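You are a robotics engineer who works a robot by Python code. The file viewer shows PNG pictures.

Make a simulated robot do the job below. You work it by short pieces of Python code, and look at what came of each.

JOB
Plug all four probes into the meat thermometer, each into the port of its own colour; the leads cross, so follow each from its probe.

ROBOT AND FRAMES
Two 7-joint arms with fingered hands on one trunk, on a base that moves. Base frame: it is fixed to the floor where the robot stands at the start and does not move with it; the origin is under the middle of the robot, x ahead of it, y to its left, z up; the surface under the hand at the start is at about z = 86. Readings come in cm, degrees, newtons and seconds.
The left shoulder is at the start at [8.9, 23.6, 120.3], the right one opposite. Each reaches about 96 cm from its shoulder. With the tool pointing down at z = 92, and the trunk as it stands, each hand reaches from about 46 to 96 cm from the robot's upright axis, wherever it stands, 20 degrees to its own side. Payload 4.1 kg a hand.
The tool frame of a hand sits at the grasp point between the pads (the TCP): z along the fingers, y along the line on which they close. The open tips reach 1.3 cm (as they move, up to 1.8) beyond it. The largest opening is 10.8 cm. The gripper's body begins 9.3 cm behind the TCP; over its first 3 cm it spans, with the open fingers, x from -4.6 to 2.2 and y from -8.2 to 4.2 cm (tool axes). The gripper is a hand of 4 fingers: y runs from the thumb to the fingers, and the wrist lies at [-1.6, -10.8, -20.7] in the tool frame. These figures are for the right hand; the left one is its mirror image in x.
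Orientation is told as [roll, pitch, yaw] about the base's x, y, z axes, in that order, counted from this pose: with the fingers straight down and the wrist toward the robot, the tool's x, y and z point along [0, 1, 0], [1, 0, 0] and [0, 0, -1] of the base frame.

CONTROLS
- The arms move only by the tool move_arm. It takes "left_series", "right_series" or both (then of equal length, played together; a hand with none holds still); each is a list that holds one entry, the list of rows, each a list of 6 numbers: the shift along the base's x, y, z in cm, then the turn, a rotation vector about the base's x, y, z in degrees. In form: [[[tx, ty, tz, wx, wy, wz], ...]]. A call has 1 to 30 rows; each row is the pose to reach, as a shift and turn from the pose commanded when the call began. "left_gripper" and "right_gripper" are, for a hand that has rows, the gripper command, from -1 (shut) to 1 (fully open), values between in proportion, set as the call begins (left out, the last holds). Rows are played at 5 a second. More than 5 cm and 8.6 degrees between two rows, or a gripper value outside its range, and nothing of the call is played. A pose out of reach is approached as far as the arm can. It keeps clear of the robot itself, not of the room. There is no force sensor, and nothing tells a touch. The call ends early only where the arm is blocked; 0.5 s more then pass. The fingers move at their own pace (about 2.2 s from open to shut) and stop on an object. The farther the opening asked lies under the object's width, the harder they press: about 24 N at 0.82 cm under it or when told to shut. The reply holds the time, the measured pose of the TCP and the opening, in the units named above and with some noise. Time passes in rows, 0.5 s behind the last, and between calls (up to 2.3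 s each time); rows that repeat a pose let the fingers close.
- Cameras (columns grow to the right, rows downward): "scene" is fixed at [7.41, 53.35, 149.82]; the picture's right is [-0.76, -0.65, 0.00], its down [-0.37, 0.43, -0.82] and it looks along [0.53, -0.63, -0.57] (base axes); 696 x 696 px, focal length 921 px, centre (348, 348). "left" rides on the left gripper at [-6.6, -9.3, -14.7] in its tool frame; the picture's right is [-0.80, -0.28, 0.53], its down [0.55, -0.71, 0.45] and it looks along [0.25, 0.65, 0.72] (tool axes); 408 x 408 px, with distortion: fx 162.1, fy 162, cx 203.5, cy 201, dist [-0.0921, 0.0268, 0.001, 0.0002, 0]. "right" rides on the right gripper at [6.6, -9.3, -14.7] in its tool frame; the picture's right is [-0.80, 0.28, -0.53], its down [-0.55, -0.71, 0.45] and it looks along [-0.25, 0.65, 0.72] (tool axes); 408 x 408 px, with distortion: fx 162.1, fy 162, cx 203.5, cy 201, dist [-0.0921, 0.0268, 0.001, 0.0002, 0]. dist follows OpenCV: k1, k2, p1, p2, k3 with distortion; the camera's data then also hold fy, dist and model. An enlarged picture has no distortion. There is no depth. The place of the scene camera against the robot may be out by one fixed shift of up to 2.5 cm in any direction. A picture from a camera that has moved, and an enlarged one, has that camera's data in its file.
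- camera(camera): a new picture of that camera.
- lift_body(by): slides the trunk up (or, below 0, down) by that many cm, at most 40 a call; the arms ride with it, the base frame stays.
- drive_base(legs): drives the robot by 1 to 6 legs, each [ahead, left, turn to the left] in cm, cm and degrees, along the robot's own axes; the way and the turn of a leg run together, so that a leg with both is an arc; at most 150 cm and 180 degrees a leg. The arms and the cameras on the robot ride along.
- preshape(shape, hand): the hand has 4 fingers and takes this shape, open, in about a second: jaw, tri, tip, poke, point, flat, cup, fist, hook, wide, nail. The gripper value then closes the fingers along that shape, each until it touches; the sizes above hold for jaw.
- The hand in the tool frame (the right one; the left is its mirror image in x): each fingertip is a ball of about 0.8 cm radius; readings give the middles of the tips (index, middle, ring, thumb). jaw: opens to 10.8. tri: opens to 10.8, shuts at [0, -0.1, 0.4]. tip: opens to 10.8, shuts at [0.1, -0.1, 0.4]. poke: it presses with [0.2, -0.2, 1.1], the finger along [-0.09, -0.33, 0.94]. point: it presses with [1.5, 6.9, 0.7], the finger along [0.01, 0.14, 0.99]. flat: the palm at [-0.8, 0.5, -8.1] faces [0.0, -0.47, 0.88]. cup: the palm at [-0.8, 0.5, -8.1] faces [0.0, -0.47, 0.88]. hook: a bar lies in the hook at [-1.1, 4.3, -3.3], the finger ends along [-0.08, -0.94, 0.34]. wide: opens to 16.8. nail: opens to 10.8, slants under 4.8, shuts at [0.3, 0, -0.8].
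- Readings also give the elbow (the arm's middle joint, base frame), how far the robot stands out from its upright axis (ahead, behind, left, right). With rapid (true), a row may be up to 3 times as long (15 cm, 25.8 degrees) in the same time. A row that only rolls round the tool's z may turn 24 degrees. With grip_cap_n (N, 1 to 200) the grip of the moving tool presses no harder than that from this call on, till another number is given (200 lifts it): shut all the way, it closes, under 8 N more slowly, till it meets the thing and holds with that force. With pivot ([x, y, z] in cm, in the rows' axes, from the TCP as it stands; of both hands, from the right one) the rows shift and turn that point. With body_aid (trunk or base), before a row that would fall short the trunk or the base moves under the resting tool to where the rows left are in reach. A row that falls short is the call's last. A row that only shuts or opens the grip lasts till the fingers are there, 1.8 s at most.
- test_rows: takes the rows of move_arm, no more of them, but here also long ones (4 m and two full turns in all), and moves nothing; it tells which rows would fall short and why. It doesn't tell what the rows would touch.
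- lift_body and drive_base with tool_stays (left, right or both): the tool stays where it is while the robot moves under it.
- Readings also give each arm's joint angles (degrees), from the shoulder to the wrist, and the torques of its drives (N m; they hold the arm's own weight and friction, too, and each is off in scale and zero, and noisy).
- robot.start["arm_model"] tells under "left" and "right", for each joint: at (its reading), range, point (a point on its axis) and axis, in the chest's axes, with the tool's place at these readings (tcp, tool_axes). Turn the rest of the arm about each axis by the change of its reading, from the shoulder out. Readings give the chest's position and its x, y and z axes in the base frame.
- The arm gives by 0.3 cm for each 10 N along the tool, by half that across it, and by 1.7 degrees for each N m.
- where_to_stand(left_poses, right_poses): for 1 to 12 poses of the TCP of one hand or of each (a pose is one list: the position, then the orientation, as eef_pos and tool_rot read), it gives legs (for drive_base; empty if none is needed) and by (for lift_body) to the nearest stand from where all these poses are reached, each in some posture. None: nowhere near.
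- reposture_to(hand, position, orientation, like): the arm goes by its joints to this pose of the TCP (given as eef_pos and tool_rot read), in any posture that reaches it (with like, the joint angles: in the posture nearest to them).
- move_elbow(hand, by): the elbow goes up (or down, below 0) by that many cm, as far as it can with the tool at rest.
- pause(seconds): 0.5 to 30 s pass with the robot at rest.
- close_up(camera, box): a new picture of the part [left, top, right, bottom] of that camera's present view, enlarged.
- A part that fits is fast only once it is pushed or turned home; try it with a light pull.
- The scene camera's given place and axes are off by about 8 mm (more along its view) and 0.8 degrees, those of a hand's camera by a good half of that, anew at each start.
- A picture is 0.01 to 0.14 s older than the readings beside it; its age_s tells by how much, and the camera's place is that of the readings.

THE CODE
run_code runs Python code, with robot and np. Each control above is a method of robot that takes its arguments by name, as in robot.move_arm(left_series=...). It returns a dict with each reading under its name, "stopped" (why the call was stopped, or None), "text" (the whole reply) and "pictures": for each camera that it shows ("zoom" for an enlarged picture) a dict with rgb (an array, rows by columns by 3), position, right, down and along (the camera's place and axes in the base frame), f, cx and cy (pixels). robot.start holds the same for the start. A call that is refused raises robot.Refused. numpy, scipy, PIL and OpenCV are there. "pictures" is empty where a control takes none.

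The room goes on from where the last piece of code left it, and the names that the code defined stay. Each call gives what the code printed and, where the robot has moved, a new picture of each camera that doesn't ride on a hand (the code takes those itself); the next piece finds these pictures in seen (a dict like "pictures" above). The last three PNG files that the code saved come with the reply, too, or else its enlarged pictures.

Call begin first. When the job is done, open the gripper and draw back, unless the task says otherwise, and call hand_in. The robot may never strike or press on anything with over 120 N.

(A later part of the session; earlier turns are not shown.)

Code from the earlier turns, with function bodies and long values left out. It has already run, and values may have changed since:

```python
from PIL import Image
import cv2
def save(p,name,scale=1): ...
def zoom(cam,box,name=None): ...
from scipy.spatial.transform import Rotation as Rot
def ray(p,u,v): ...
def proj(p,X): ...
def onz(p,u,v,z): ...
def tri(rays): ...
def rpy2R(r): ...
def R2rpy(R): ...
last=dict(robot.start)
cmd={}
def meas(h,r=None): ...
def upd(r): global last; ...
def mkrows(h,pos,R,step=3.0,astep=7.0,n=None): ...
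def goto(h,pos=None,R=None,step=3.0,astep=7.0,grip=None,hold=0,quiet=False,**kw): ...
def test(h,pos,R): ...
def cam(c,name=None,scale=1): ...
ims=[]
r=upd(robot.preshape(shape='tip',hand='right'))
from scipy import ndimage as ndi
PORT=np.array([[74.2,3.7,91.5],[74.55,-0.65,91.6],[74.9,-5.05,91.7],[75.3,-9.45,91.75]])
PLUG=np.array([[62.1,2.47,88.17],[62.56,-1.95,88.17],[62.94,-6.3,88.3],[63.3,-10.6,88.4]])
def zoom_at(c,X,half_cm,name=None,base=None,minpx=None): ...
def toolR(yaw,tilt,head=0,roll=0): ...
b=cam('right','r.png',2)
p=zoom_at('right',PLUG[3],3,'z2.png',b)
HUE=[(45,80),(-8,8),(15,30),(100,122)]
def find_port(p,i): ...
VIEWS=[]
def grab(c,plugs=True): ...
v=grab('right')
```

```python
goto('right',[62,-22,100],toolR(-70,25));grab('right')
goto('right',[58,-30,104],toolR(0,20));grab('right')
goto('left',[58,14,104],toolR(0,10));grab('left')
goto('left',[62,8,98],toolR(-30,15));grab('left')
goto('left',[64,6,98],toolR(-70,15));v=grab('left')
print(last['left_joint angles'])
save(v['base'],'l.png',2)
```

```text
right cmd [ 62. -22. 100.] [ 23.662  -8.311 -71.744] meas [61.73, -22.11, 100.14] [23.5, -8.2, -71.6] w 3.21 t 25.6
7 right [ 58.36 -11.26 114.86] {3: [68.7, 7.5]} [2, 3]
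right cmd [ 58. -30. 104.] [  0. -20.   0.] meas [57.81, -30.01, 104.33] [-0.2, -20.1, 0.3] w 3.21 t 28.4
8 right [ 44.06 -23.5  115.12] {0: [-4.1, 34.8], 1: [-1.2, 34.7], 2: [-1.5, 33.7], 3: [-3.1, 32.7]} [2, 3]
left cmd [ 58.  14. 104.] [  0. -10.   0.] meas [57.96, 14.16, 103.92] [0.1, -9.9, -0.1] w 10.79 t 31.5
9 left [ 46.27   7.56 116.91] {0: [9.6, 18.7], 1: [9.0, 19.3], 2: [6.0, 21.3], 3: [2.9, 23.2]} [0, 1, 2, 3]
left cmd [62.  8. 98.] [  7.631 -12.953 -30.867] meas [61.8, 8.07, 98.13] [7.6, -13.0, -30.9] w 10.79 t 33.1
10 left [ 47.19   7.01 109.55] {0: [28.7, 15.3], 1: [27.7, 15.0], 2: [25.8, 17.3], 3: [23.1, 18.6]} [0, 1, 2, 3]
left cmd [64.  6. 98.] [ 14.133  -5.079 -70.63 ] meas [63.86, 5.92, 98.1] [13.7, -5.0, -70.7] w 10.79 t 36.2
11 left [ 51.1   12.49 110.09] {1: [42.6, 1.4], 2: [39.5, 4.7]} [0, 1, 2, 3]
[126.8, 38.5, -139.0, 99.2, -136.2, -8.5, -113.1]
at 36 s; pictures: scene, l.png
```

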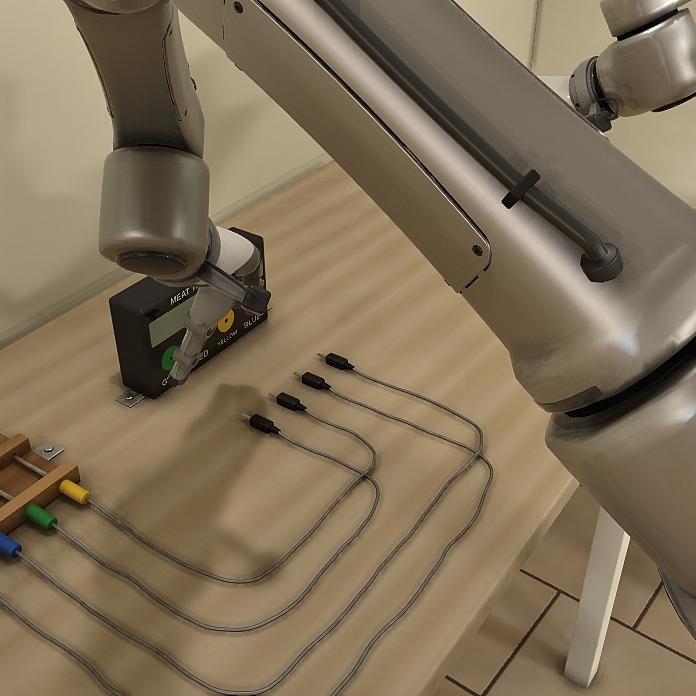

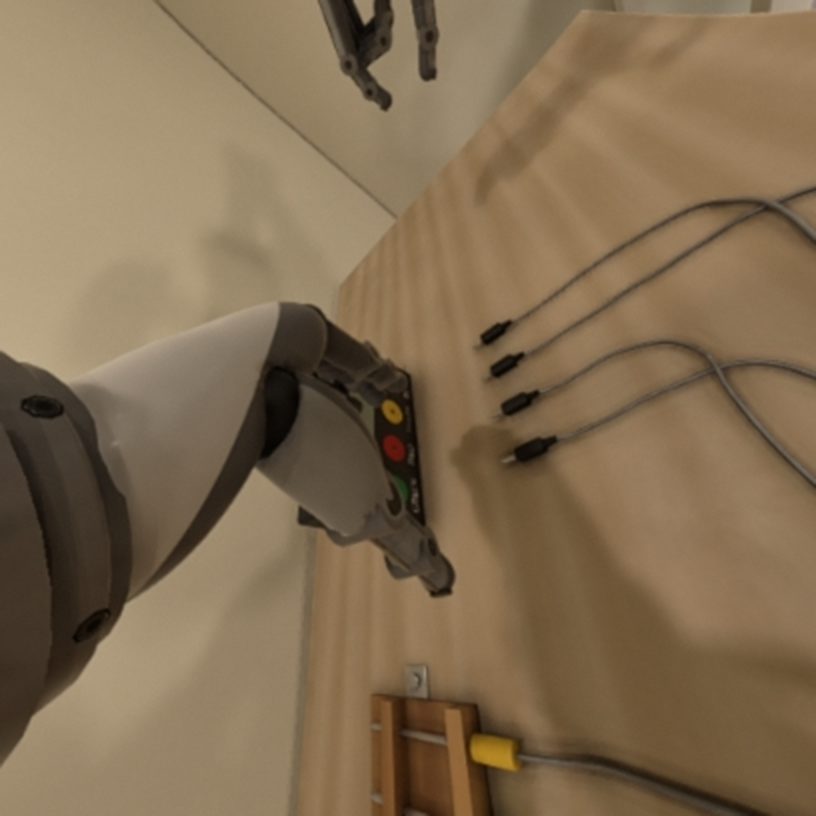

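```python
rowsim=[]
for k in [0,1,3,4,5,6,9,10,11]:
    v=VIEWS[k]
    rowsim.append(np.vstack([cv2.resize(v['plugs'][i]['rgb'],(200,200),interpolation=cv2.INTER_AREA) if i in v['plugs'] else np.zeros((200,200,3),np.uint8) for i in range(4)]))
Image.fromarray(np.hstack(rowsim)).save('m.png')
from scipy.optimize import least_squares
def corr(p,c6):
    # correction in the camera's own axes
    A=np.array([p['right'],p['down'],p['along']],float).T
    U,_,Vt=np.linalg.svd(A);A=U@Vt
    q=dict(p);q['position']=np.array(p['position'],float)+A@c6[:3]
    B=A@Rot.from_rotvec(c6[3:6],degrees=True).as_matrix()
    q['right'],q['down'],q['along']=B.T
    return q
CI={'scene':0,'left':1,'right':2}
def unpack(x): return x[:18].reshape(3,6),x[18:30].reshape(4,3)
def res(x,verbose=False):
    C,P=unpack(x);r=[]
    for k,v in enumerate(VIEWS):
        for i,(p,uv) in v['ports'].items():
            q=corr(p,C[CI[v['cam']]]);e=(proj(q,P[i])-uv)/p['f']*((P[i]-q['position'])@q['along'])
            if verbose: print(k,v['cam'],i,e)
            r+=list(e/0.05)
    r+=list(C[0,:3]/1.5)+list(C[0,3:]/0.8)+list(C[1,:3]/0.5)+list(C[1,3:]/0.5)+list(C[2,:3]/0.5)+list(C[2,3:]/0.5)
    return np.array(r)
x0=np.r_[np.zeros(18),PORT.ravel()]
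s=least_squares(res,x0);C,P=unpack(s.x);print(C);print(P);print(np.diff(P,axis=0));res(s.x,True);
```

```text
[[ 0.47   1.298  0.937 -0.501 -0.134 -0.558]
 [ 0.126  0.454  0.202 -0.247  0.311  0.249]
 [-0.322  0.136 -0.211 -0.265  0.202 -0.387]]
[[74.09   3.851 89.644]
 [74.549 -0.618 89.651]
 [75.008 -5.092 89.659]
 [75.479 -9.574 89.674]]
[[ 0.458 -4.47   0.007]
 [ 0.46  -4.473  0.009]
 [ 0.471 -4.482  0.014]]
0 scene 0 [ 0.013 -0.002]
0 scene 1 [0.001 0.005]
0 scene 2 [-0.002  0.008]
0 scene 3 [-0.012 -0.009]
1 right 0 [ 0.019 -0.043]
1 right 1 [-0.024 -0.041]
1 right 2 [-0.065 -0.046]
1 right 3 [-0.093 -0.056]
2 left 0 [-0.     0.027]
2 left 1 [0.01  0.014]
2 left 3 [ 0.006 -0.036]
3 right 0 [-0.005 -0.028]
3 right 1 [-0.004  0.009]
3 right 2 [-0.019  0.024]
3 right 3 [-0.021  0.033]
4 right 0 [ 0.032 -0.02 ]
4 right 1 [ 0.025 -0.011]
4 right 2 [0.028 0.005]
4 right 3 [0.025 0.008]
5 right 0 [ 0.056 -0.006]
5 right 1 [0.057 0.001]
5 right 2 [0.07  0.012]
5 right 3 [0.072 0.003]
6 right 0 [-0.034  0.011]
6 right 1 [-0.049  0.021]
6 right 2 [-0.057  0.027]
6 right 3 [-0.065  0.02 ]
7 right 3 [-0.006  0.016]
8 right 0 [ 0.004 -0.015]
8 right 1 [0.005 0.006]
8 right 2 [0.017 0.033]
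8 right 3 [0.03  0.041]
9 left 0 [-0.016  0.025]
9 left 1 [-0.025  0.009]
9 left 2 [-0.03  -0.008]
9 left 3 [-0.037 -0.03 ]
10 left 0 [0.064 0.034]
10 left 1 [0.068 0.033]
10 left 2 [0.049 0.007]
10 left 3 [ 0.041 -0.015]
11 left 1 [-0.055 -0.028]
11 left 2 [-0.075 -0.029]
at 36 s; pictures: m.png
```

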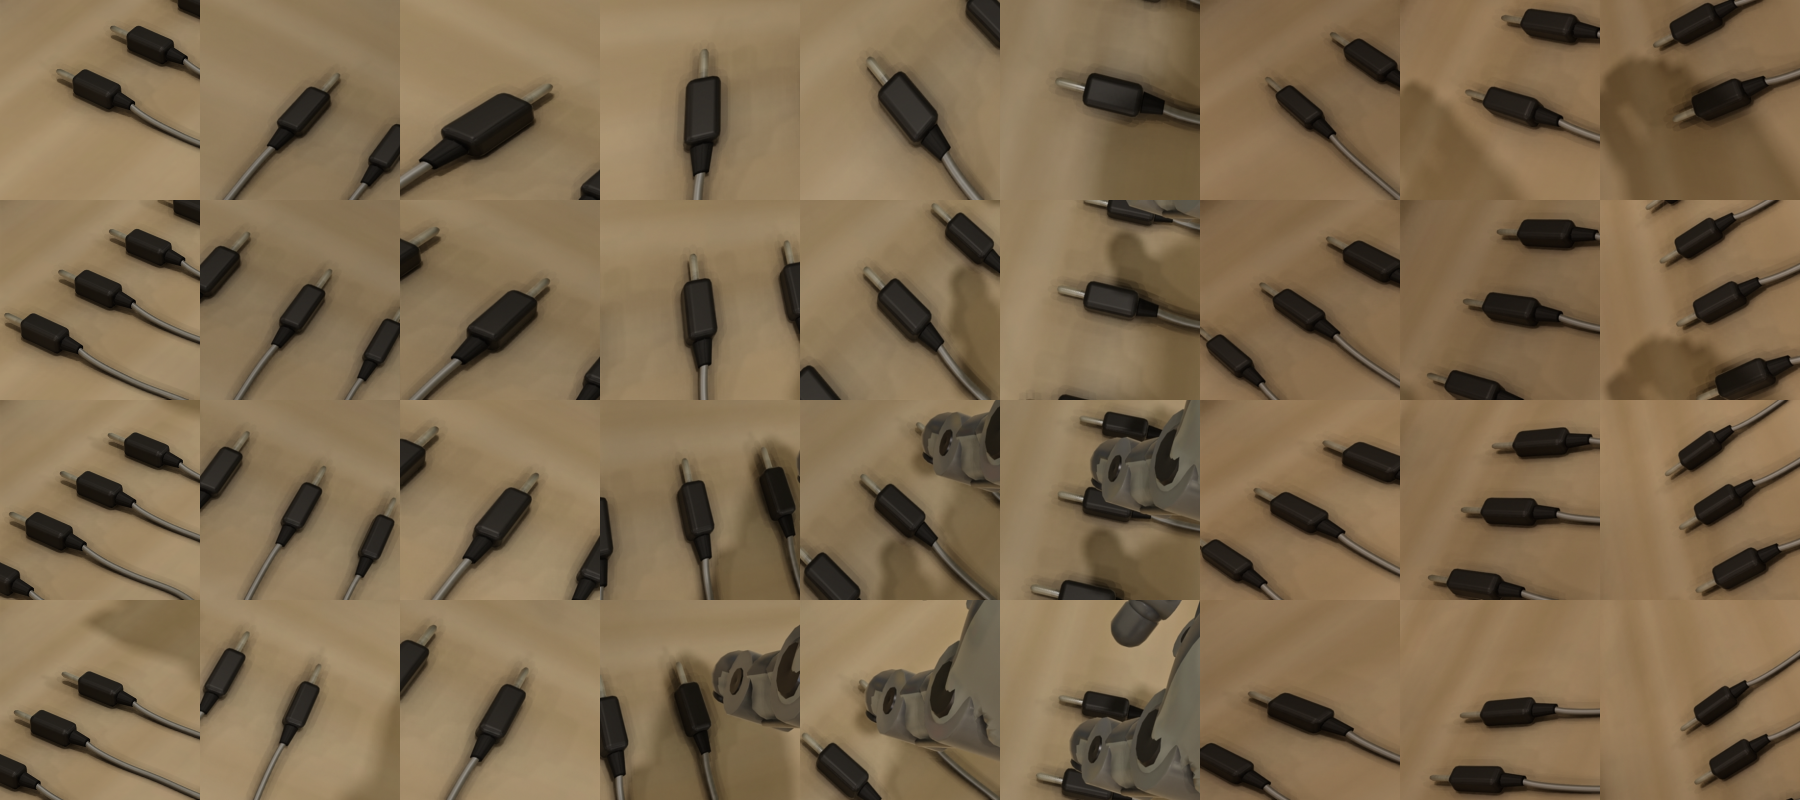

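```python
PORT=P.copy();CAL=C.copy()
def cp(p,c): return corr(p,CAL[CI[c]])
def projN(p,X):
    d=np.asarray(X,float)-p['position']
    z=d@p['along']
    return np.c_[p['cx']+p['f']*(d@p['right'])/z,p['cy']+p['f']*(d@p['down'])/z]
def blob(p,uv,thr=62):
    g=cv2.GaussianBlur(p['rgb'],(0,0),0.7).astype(float)
    m=(g[...,0]<thr*1.45)&((g[...,0]-g[...,2])<32)
    m=ndi.binary_fill_holes(m)
    rad=max(2,int(0.2*p['f']/np.linalg.norm(PLUG[1]-p['position'])))
    m=cv2.morphologyEx(m.astype(np.uint8),cv2.MORPH_OPEN,cv2.getStructuringElement(cv2.MORPH_ELLIPSE,(2*rad+1,2*rad+1)))
    lab,n=ndi.label(m)
    cs=[np.array(ndi.center_of_mass(lab==k))[::-1] for k in range(1,n+1)]
    k=np.argmin([np.linalg.norm(c-uv) for c in cs])
    return lab==k+1,cs[k]
use={0:[0,1,3,4,5,6,9,10],1:[0,1,3,4,5,6,9,10,11],2:[0,1,3,4,5,9,10,11],3:[0,1,3,9,10,11]}
for it in range(2):
  for i in range(4):
    rs=[]
    for k in use[i]:
        v=VIEWS[k];q=cp(v['plugs'][i],v['cam']);X=PLUG[i].copy()
        if it==0:X[2]=86.3
        m,c=blob(q,proj(q,X));rs.append(ray(q,*c))
    X,e=tri(rs);print(i,X,e);PLUG[i]=X
sph=np.array([[np.cos(a)*np.cos(b),np.sin(a)*np.cos(b),np.sin(b)] for a in np.linspace(0,2*np.pi,12,endpoint=False) for b in np.linspace(-np.pi/2,np.pi/2,7)])
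circ=np.array([[0,np.cos(a),np.sin(a)] for a in np.linspace(0,2*np.pi,20,endpoint=False)])
def plug_parts(sh):
    L,W,H,r,cl,c0,c1=sh
    box=np.vstack([np.array([sx*(L/2-r),sy*(W/2-r),sz*(H/2-r)])+r*sph for sx in(-1,1) for sy in(-1,1) for sz in(-1,1)])
    cone=np.vstack([circ*c0+[-L/2,0,0],circ*c1+[-L/2-cl,0,0]])
    return [box,cone]
from scipy.spatial import ConvexHull
def sdist(pts,hullpts):
    h=ConvexHull(hullpts);return (pts@h.equations[:,:2].T+h.equations[:,2]).max(1)
data=[]
for i in range(4):
    for k in use[i]:
        v=VIEWS[k];q=cp(v['plugs'][i],v['cam']);m,c=blob(q,proj(q,PLUG[i]))
        ct=cv2.findContours(m.astype(np.uint8),cv2.RETR_EXTERNAL,cv2.CHAIN_APPROX_NONE)[0][0][:,0,:].astype(float)
        ct=ct[np.linspace(0,len(ct)-1,50).astype(int)]
        data.append((i,k,q,ct))
def res2(x):
    sh=x[:7];parts=plug_parts(sh);r=[]
    for j,(i,k,q,ct) in enumerate(data):
        ps=x[7+4*i:11+4*i];Rm=Rot.from_euler('z',ps[3],degrees=True).as_matrix()
        sc=((ps[:3]-q['position'])@q['along'])/q['f'];off=x[23+2*k:25+2*k]
        d=np.min([sdist(ct+off/sc,projN(q,pt@Rm.T+ps[:3])) for pt in parts],axis=0)+0.5
        r+=list(d*sc/0.02)
    return np.r_[r,x[23:]/0.02]
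x0=np.r_[2.4,1.2,1.0,0.2,1.0,0.4,0.3,np.c_[PLUG+[0.25,0,0],np.full(4,5.)].ravel(),np.zeros(24)]
s=least_squares(res2,x0,loss='soft_l1',max_nfev=25);SH=s.x[:7];PP=s.x[7:23].reshape(4,4);print(SH);print(PP);print(s.x[23:],np.abs(s.fun).mean())
def draw_plug(q,pos,Rm,im=None,sc=2,pin=1.0):
    if im is None: im=cv2.resize(q['rgb'],None,fx=sc,fy=sc,interpolation=cv2.INTER_CUBIC)
    parts=plug_parts(SH)+[np.vstack([circ*0.175+[SH[0]/2,0,0],circ*0.175+[SH[0]/2+pin,0,0]])]
    for pt in parts:
        uv=(projN(q,pt@Rm.T+pos)+0.5)*sc-0.5
        cv2.polylines(im,[np.round(uv[ConvexHull(uv).vertices]*16).astype(np.int32)],True,(0,255,0),1,cv2.LINE_AA,4)
    return im
ims=[draw_plug(q,PP[i,:3],Rot.from_euler('z',PP[i,3],degrees=True).as_matrix()) for (i,k,q,ct) in data if (i,k) in[(0,3),(0,6)]]
Image.fromarray(np.hstack(ims)).save('m.png')
```

```text
0 [61.387  2.542 86.304] [0.126 0.196 0.199 0.108 0.189 0.415 0.142 0.171]
1 [61.87  -1.919 86.202] [0.104 0.135 0.257 0.121 0.186 0.432 0.121 0.142 0.143]
2 [62.5   -6.441 86.056] [0.114 0.104 0.003 0.017 0.05  0.053 0.077 0.107]
3 [ 62.941 -10.941  86.063] [0.11  0.094 0.086 0.124 0.068 0.101]
0 [61.321  2.541 86.32 ] [0.17  0.519 0.178 0.165 0.25  0.355 0.191 0.218]
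1 [61.869 -1.919 86.202] [0.102 0.135 0.255 0.118 0.185 0.431 0.122 0.143 0.143]
2 [62.5   -6.441 86.056] [0.114 0.104 0.003 0.017 0.05  0.053 0.077 0.107]
3 [ 62.941 -10.941  86.063] [0.11  0.094 0.086 0.124 0.068 0.101]
[2.716 1.264 1.45  0.401 3.705 0.443 0.   ]
[[ 61.928   2.594  86.128   5.299]
 [ 62.378  -1.866  86.152   5.138]
 [ 62.83   -6.34   86.167   5.077]
 [ 63.285 -10.807  86.177   5.025]]
[-0.123  0.043 -0.083 -0.184  0.    -0.    -0.063 -0.069 -0.018 -0.028  0.01   0.015 -0.198  0.036 -0.     0.    -0.     0.     0.012 -0.048  0.044
  0.018 -0.138 -0.031] 2.4582912685232636
at 36 s; pictures: m.png
```

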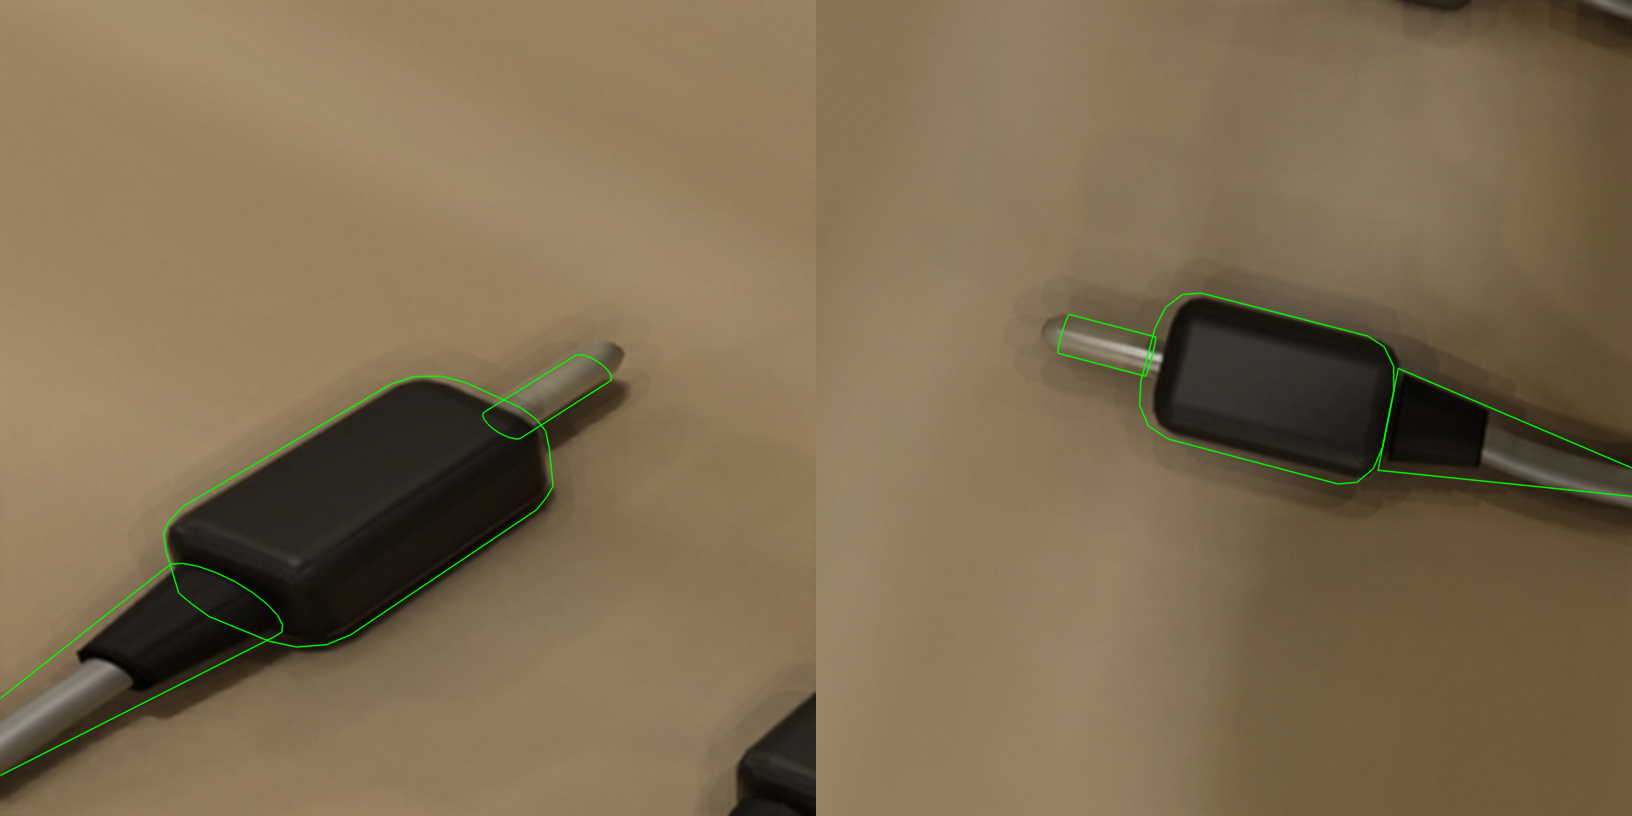

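```python
def blob(p,uv,thr=0.47):
    g=cv2.GaussianBlur(p['rgb'],(0,0),0.7).astype(float)
    R_=g[...,0];bg=np.percentile(R_,35)
    m=R_<min(68,max(58,bg*thr))
    m=ndi.binary_fill_holes(m)
    rad=max(2,int(0.2*p['f']/np.linalg.norm(PLUG[1]-p['position'])))
    m=cv2.morphologyEx(m.astype(np.uint8),cv2.MORPH_OPEN,cv2.getStructuringElement(cv2.MORPH_ELLIPSE,(2*rad+1,2*rad+1)))
    lab,n=ndi.label(m)
    cs=[np.array(ndi.center_of_mass(lab==k))[::-1] for k in range(1,n+1)]
    k=np.argmin([np.linalg.norm(c-uv) for c in cs])
    return lab==k+1,cs[k]
use={0:[0,1,3,4,5,6,9,10],1:[0,1,3,4,5,6,9,10,11],2:[0,1,3,4,5,9,10,11],3:[0,1,3,9,10,11]}
data=[];ims=[]
for i in range(4):
    for k in use[i]:
        v=VIEWS[k];q=cp(v['plugs'][i],v['cam']);m,c=blob(q,proj(q,PLUG[i]))
        ct=cv2.findContours(m.astype(np.uint8),cv2.RETR_EXTERNAL,cv2.CHAIN_APPROX_NONE)[0][0][:,0,:].astype(float)
        ct=ct[np.linspace(0,len(ct)-1,50).astype(int)]
        data.append((i,k,q,ct))
x0=np.r_[2.4,1.2,1.0,0.2,1.0,0.4,0.3,np.c_[PP[:,:3],np.full(4,5.)].ravel(),np.zeros(24)]
lo=np.full(len(x0),-np.inf);hi=-lo;hi[4]=1.3;lo[6]=0.15
s=least_squares(res2,x0,loss='cauchy',max_nfev=30,bounds=(lo,hi));SH=s.x[:7];PP=s.x[7:23].reshape(4,4);print(SH);print(PP);print(s.x[23:],np.abs(s.fun).mean())
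ims=[draw_plug(q,PP[i,:3],Rot.from_euler('z',PP[i,3],degrees=True).as_matrix(),pin=1.2) for (i,k,q,ct) in data if (i,k) in[(0,3),(0,6)]]
Image.fromarray(np.hstack(ims)).save('m.png')
```

```text
[2.619 1.176 1.396 0.305 0.901 0.442 0.303]
[[ 62.085   2.718  86.16    5.678]
 [ 62.544  -1.763  86.172   5.825]
 [ 63.007  -6.251  86.175   6.186]
 [ 63.487 -10.759  86.158   6.442]]
[-0.314  0.011 -0.033 -0.371 -0.    -0.     0.009 -0.224 -0.125 -0.193 -0.186 -0.05  -0.336  0.084 -0.     0.    -0.     0.    -0.214 -0.098 -0.161
  0.063 -0.267  0.107] 1.7168410040081539
at 36 s; pictures: m.png
```

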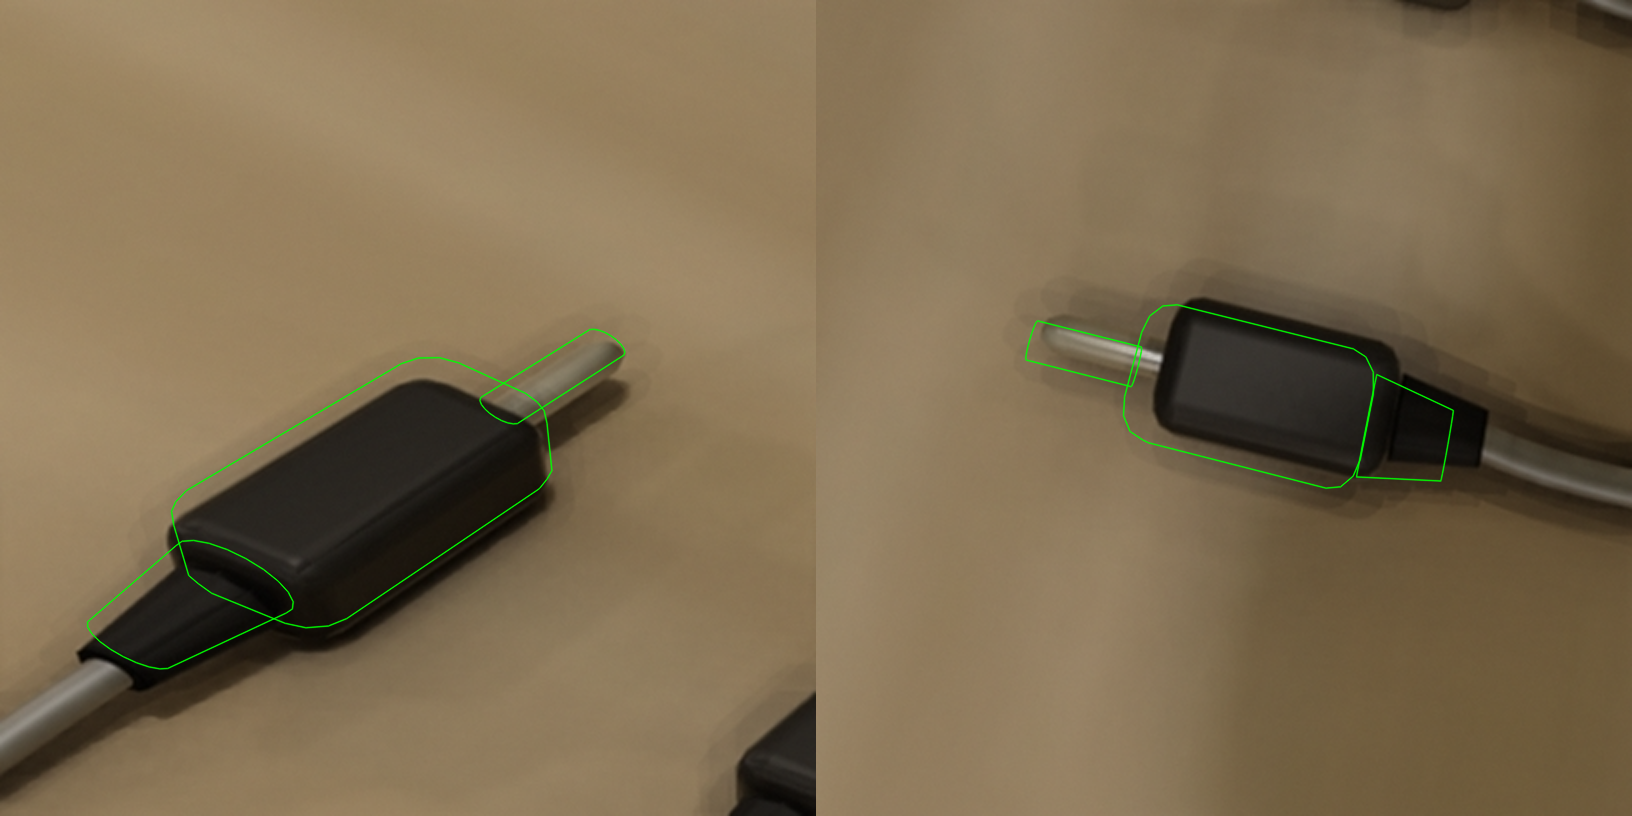

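```python
def res3(y): return res2(np.r_[y,np.zeros(24)])[:-24]
y0=np.r_[2.6,1.2,1.2,0.2,1.0,0.42,0.3,np.c_[PP[:,:3]-[0.3,0.1,0],np.full(4,5.9)].ravel()]
s=least_squares(res3,y0,loss='cauchy',max_nfev=40,bounds=(lo[:23],hi[:23]));SH=s.x[:7];PP=s.x[7:23].reshape(4,4);print(SH);print(PP);print(np.median(np.abs(s.fun)))
ims=[draw_plug(q,PP[i,:3],Rot.from_euler('z',PP[i,3],degrees=True).as_matrix(),pin=1.3)[:816,:816] for (i,k,q,ct) in data if (i,k) in[(0,3),(0,6),(1,10),(2,3)]]
Image.fromarray(np.vstack([np.hstack(ims[:2]),np.hstack(ims[2:])])).save('m.png')
```

```text
[2.563 1.165 1.461 0.289 0.964 0.471 0.306]
[[ 61.962   2.584  86.024   5.794]
 [ 62.422  -1.915  86.001   5.301]
 [ 62.903  -6.431  85.978   5.039]
 [ 63.372 -10.873  86.      6.641]]
1.995612844634319
at 36 s; pictures: m.png
```

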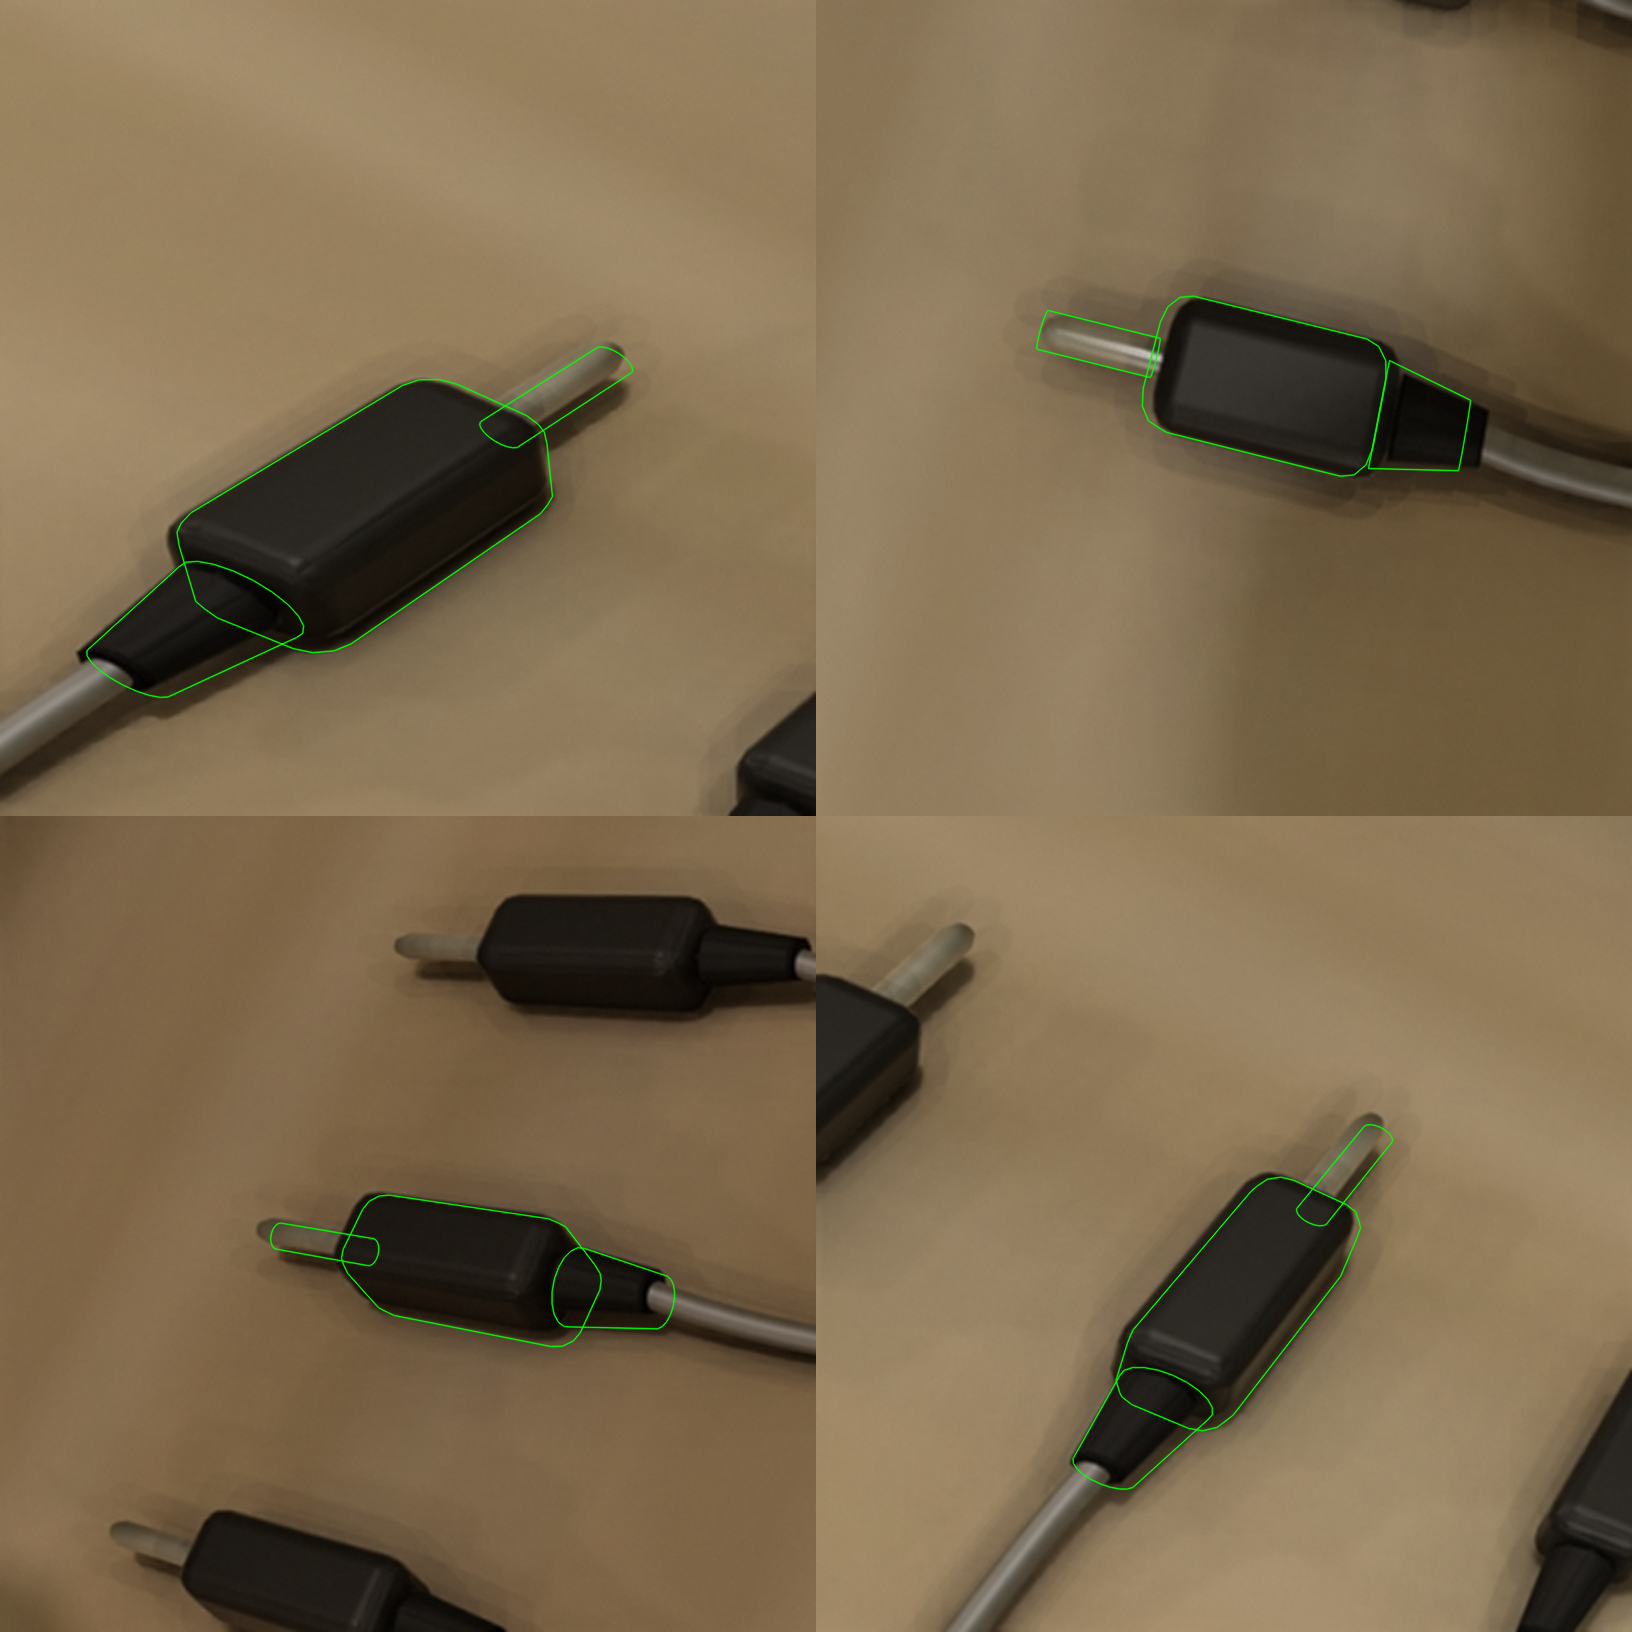

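```python
HEAD=5.9
EX=np.array([np.cos(np.radians(HEAD)),np.sin(np.radians(HEAD)),0]);EY=np.array([-EX[1],EX[0],0]);EZ=np.array([0,0,1.])
SH=np.array([2.5,1.2,1.2,0.2,1.0,0.42,0.28])
RG=toolR(-90,30,HEAD)
for X in ([61.5,2.6,86.7],[63,-10.8,86.7],[73,3.8,90.2],[74.3,-9.6,90.2]):
    print(X,test('right',X,RG))
goto('left',[62,22,108],toolR(-40,15))
r=upd(robot.preshape(shape='fist',hand='left'))
RL=toolR(0,42,-60)
print(test('left',[78,23,102],RL))
print(last['left_joint angles'],last['left_elbow'])
```

```text
[61.5, 2.6, 86.7] right hand would fall short: row 12, 13 (row 12: the arm would meet the other arm; short by 1.0 cm and 2.0 degrees; the last pose is in reach with the trunk moved by 5.0 cm; with body_aid the robot looks for a place from which the rows are in reach)
right fingertips at the last pose, as now bent (base frame): [[61.8, 0.2, 86.5], [58.0, 2.6, 90.8], [56.0, 2.7, 90.7], [61.1, 4.9, 86.5]]
[63, -10.8, 86.7] every row is in reach
right fingertips at the last pose, as now bent (base frame): [[63.3, -13.2, 86.5], [59.5, -10.8, 90.8], [57.5, -10.7, 90.7], [62.6, -8.5, 86.5]]
[73, 3.8, 90.2] right hand would fall short: row 11, 12, 13, 14 (row 11: the arm would meet the other arm; short by 0.4 cm and 1.0 degrees; the last pose is in reach with the trunk moved by -25.0 cm; with body_aid the robot looks for a place from which the rows are in reach)
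right fingertips at the last pose, as now bent (base frame): [[73.3, 1.4, 90.0], [69.5, 3.8, 94.3], [67.5, 3.9, 94.2], [72.6, 6.1, 90.0]]
[74.3, -9.6, 90.2] right hand would fall short: row 13 (row 13: the arm would meet the other arm; short by 1.7 cm and 5.0 degrees; the last pose is in reach with the trunk moved by -5.0 cm; with body_aid the robot looks for a place from which the rows are in reach)
right fingertips at the last pose, as now bent (base frame): [[74.6, -12.0, 90.0], [70.8, -9.6, 94.3], [68.8, -9.5, 94.2], [73.9, -7.3, 90.0]]
left cmd [ 62.  22. 108.] [  9.772 -11.436 -40.981] meas [62.28, 18.78, 106.12] [10.9, -11.0, -46.9] w 10.79 t 37.9
every row is in reach
left fingertips at the last pose, as now bent (base frame): [[77.4, 19.5, 102.4], [77.1, 24.4, 103.9], [78.5, 25.5, 104.0], [77.2, 19.6, 103.8]]
[139.3, 56.6, -146.8, 114.3, -155.5, 3.1, -81.9] [30.22, 38.41, 149.34]
at 40 s; pictures: scene
```

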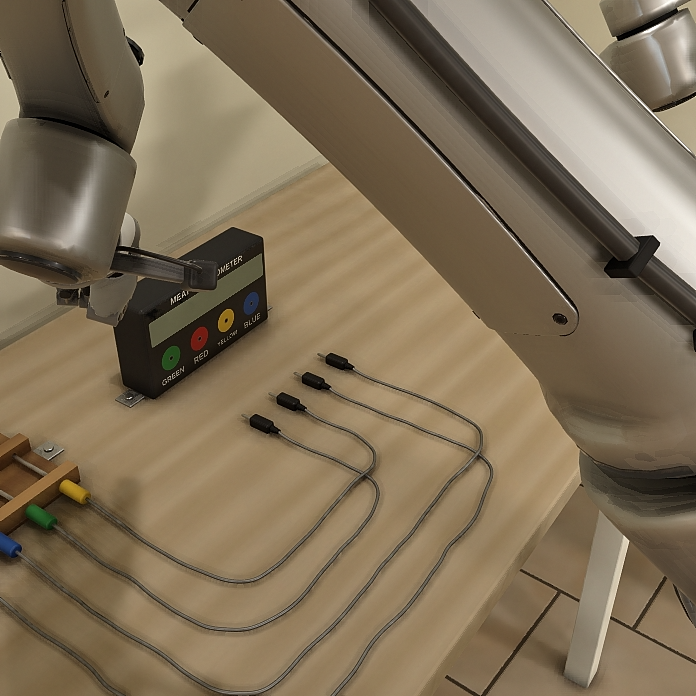

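```python
AM=robot.start['arm_model']
def fk(h,q,r=None,pts=False):
    r=r or last;m=AM[h]
    Rm=np.eye(3);t=np.zeros(3);Ps=[]
    for j in range(7):
        p=np.array(m['point'][j]);Ps.append(Rm@p+t)
        Rj=Rot.from_rotvec(np.array(m['axis'][j])/np.linalg.norm(m['axis'][j])*(q[j]-m['at'][j]),degrees=True).as_matrix()
        t=t+Rm@(p-Rj@p);Rm=Rm@Rj
    Cx=np.array(r['chest axes']).T;c=np.array(r['chest position'])
    X=Cx@(Rm@np.array(m['tcp'])+t)+c;Rt=Cx@Rm@np.array(m['tool_axes']).T
    if pts: return X,Rt,np.array(Ps)@Cx.T+c
    return X,Rt
def ik(h,X,Rt,n=25,seed=0):
    rg=np.array(AM[h]['range']);rng=np.random.default_rng(seed);out=[]
    def f(q):
        x,Rr=fk(h,q)
        return np.r_[x-X,Rot.from_matrix(Rr@Rt.T).as_rotvec(degrees=True)*0.5]
    for _ in range(n):
        s=least_squares(f,rng.uniform(rg[:,0]*.9+rg[:,1]*.1,rg[:,1]*.9+rg[:,0]*.1),bounds=(rg[:,0],rg[:,1]),max_nfev=40)
        if s.cost<0.01: out.append((np.min(np.minimum(s.x-rg[:,0],rg[:,1]-s.x)),s.x,fk(h,s.x,pts=True)[2][3]))
    return sorted(out,key=lambda a:-a[0])
print(fk('left',last['left_joint angles'])[0],last['left_eef_pos'],last['chest position'])
for m,q,e in ik('left',np.array([78,23,102.]),RL): print(round(m),q.round(0),e.round(0))
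print()
for m,q,e in ik('right',np.array([73,3.8,90.2]),RG): print(round(m),q.round(0),e.round(0))
print()
for m,q,e in ik('right',np.array([61.5,2.6,86.7]),RG): print(round(m),q.round(0),e.round(0))
```

```text
[ 61.917  18.848 106.232] [62.27, 18.8, 106.11] [0.4, 0.03, 118.25]
67 [ 64.  62. -79.  69.   9.  39.  72.] [ 36.  51. 115.]
64 [ 59.  59. -67.  66.  -6.  41.  81.] [ 36.  50. 112.]
63 [ 57.  57. -62.  65. -11.  42.  84.] [ 36.  50. 111.]
62 [ 56.  57. -59.  64. -15.  43.  87.] [ 36.  50. 110.]
52 [ 73.  63. -95.  73.  27.  39.  60.] [ 36.  50. 119.]
47 [ 43.  33.   2.  80.  92. -68. -46.] [36. 41. 99.]
44 [  78.   64. -103.   75.   36.   40.   55.] [ 37.  50. 121.]
44 [  78.   64. -103.   75.   36.   40.   55.] [ 37.  50. 121.]
31 [ 46.  19.  21.  79.  75. -84. -48.] [38. 33. 97.]
22 [  93.   58. -116.   59. -142.  -50. -111.] [ 40.  45. 127.]
7 [  95.    8.  120.   62.  -23. -108. -104.] [ 47.  19. 121.]
6 [  86.   61. -100.   63. -158.  -45. -103.] [ 39.  47. 125.]
4 [  85.   62.  -98.   63. -160.  -44. -102.] [ 39.  48. 125.]
2 [  84.   62.  -96.   63. -162.  -44. -101.] [ 38.  48. 124.]
0 [  84.   62.  -94.   64. -164.  -43. -100.] [ 38.  48. 124.]

29 [ 101.    6. -110.   52. -102.   84.  -18.] [ 46. -12. 124.]
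25 [  97.    8. -100.   52. -112.   90.  -19.] [ 46. -13. 121.]
8 [  79.    8.  -63.   58. -152.  107.  -32.] [ 46. -17. 112.]
6 [  54.  -17.  -26.   56.  -31. -106.  129.] [35. -7. 97.]
4 [  56.  -11.  -38.   59.  -17. -111.  136.] [ 37. -10.  98.]
1 [ 51. -22.  -2.  74. 125. 103. -78.] [34. -5. 96.]
0 [ 61.  -2. -30.  67. 164. 115. -56.] [ 41. -14. 101.]

30 [ 107.    7. -117.   77.  -97.   83.    5.] [ 45. -11. 127.]
2 [  80.   14.  -80.   81. -135.  113.   -8.] [ 47. -20. 113.]
2 [  32.  -21.  -32.   79.  -48. -111.  121.] [26. -7. 89.]
1 [  33.  -19.  -35.   79.  -44. -114.  123.] [27. -8. 89.]
1 [ 29. -22. -19.  98. 120. 111. -83.] [25. -7. 88.]
0 [  31.  -23.  -30.   78.  -50. -110.  120.] [25. -6. 89.]
0 [  31.  -23.  -30.   78.  -51. -110.  120.] [25. -6. 89.]
at 40 s; pictures: none, as the robot has not moved
```

```python
cmd['left']=meas('left')
goto('left',[64,24,116],toolR(-65,15))
print(last['left_joint angles'])
X=np.array([66,32,120.])
sol=[s_ for s_ in ik('left',X,RL,n=14)]
for m,q,e in sol: print(round(m),q.round(0),e.round(0))
try:
    r=upd(robot.reposture_to(hand='left',position=list(X),orientation=list(R2rpy(RL)),like=[64,70,-60,90,9,39,72]))
    cmd['left']=(X,RL)
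    print(r['text'])
except robot.Refused as e: print('refused',e)
```

```text
left cmd [ 64.  24. 116.] [ 13.65   -6.28  -65.752] meas [62.54, 19.05, 106.49] [11.2, -11.3, -48.0] w 0.0 t 40.3
[139.7, 57.0, -147.0, 113.7, -156.2, 1.7, -82.3]
60 [ 52.  81. -45.  84. -18.  48. 106.] [ 25.  59. 120.]
60 [ 52.  82. -46.  84. -18.  48. 105.] [ 25.  59. 120.]
57 [ 61.  86. -61.  87.  -5.  45.  96.] [ 24.  59. 124.]
56 [ 64.  87. -65.  88.  -2.  45.  94.] [ 24.  59. 124.]
41 [ 43.  54.   3.  76. -67.  73. 131.] [ 31.  52. 106.]
40 [ 41.  52.  13.  99. 104. -75. -25.] [ 31.  51. 105.]
17 [ 54.  84. -31.  95. 147. -46. -50.] [ 24.  59. 122.]
5 [ 119.   85. -123.   84. -159.  -49.  -92.] [ 24.  54. 138.]
2 [ 130.   78. -145.   80. -142.  -56. -103.] [ 26.  51. 142.]
time_s: 44.6
left_eef_pos: [65.91, 31.89, 119.98]
left_tool_rot: [0.1, -41.8, -60.1]
left_gripper_width: 0.0
left_shape: fist
left_fingertips: [[-0.78, 1.19, -1.58], [1.16, -0.81, -6.2], [2.66, -0.94, -6.69], [-0.96, 1.87, -3.0]]
left_joint angles: [66.4, 88.7, -69.5, 89.8, 0.4, 43.9, 91.4]
left_joint torques: [19.27, 11.98, 9.1, -1.56, 0.96, -0.03, -0.04]
left_elbow: [23.0, 58.73, 125.48]
right_eef_pos: [57.86, -29.98, 104.51]
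right_tool_rot: [-0.1, -20.0, 0.2]
right_gripper_width: 3.21
right_shape: tip
right_fingertips: [[-0.02, 2.33, 0.45], [-0.97, -0.4, -5.14], [-2.72, -0.76, -6.06], [-0.23, -2.45, 0.37]]
right_joint angles: [119.8, 86.8, -122.1, 130.2, -141.0, 48.2, -86.6]
right_joint torques: [13.07, -2.72, 8.33, -2.0, -0.55, 0.15, 0.15]
right_elbow: [23.36, -54.4, 138.04]
trunk travel left (down, up): [-68.9, 25.1]
robot x, y, heading: [-0.09, -0.11, 0.1]
stands out: [69.5, 28.9, 65.9, 62.8]
chest position: [0.36, 0.09, 118.49]
chest axes: [[1.0, 0.0, -0.0034], [0.0, 1.0, -0.0005], [0.0034, 0.0005, 1.0]]
at 45 s; pictures: scene
```

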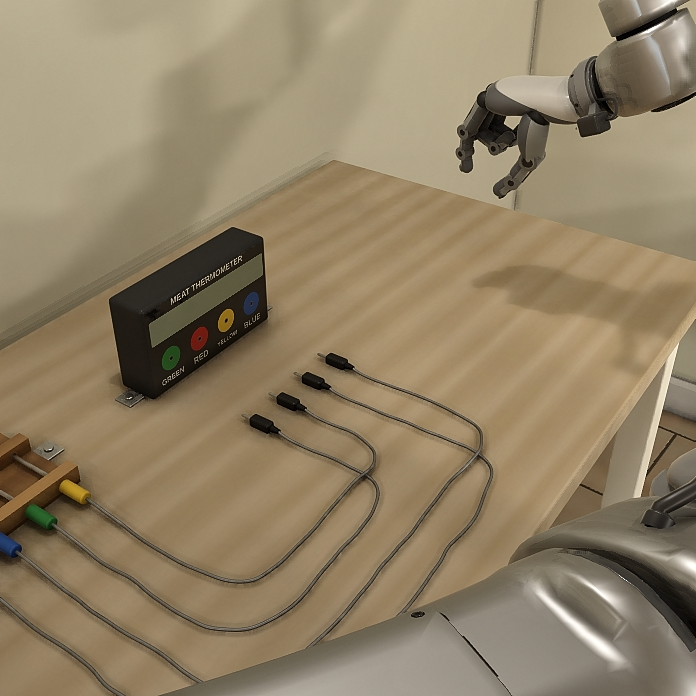

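```python
_goto=goto
def goto(h,*a,**k):
    r=_goto(h,*a,**k)
    e=np.linalg.norm(meas(h)[0]-cmd[h][0])
    if e>1.0 or 'short' in r['text']:
        print('!! off by',e,[l for l in r['text'].split('\n') if 'short' in l])
        if 'short' in r['text']: cmd[h]=meas(h)
    return r
goto('left',[78,24,103],RL)
print(test('right',[63,-10.8,94],RG))
goto('right',[62,-14,100],toolR(-50,25))
goto('right',[63,-10.8,94],RG,grip=-0.45)
print(last['right_joint angles'],last['right_elbow'],last['right_fingertips'])
cam('left','l.png',2);cam('right','r.png',2);
```

```text
left cmd [ 78.  24. 103.] [  0. -42. -60.] meas [78.03, 24.28, 102.95] [0.1, -41.8, -60.1] w 0.0 t 47.5
every row is in reach
right fingertips at the last pose, as now bent (base frame): [[63.3, -13.2, 93.8], [59.5, -10.8, 98.1], [57.5, -10.7, 98.0], [62.6, -8.5, 93.8]]
right cmd [ 62. -14. 100.] [ 19.657 -15.763 -52.748] meas [61.91, -14.07, 100.07] [19.7, -15.8, -52.8] w 3.21 t 50.3
right cmd [ 63.  -10.8  94. ] [ 30.   -0.  -84.1] meas [62.95, -10.82, 94.02] [29.7, 0.0, -84.1] w 3.11 t 52.7
[94.3, 35.8, -93.5, 98.9, -117.7, 101.9, -3.4] [46.26, -31.29, 125.4] [[0.15, 2.38, 0.38], [-0.97, -0.4, -5.14], [-2.72, -0.76, -6.06], [-0.12, -2.3, 0.31]]
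at 53 s; pictures: scene, l.png, r.png
```

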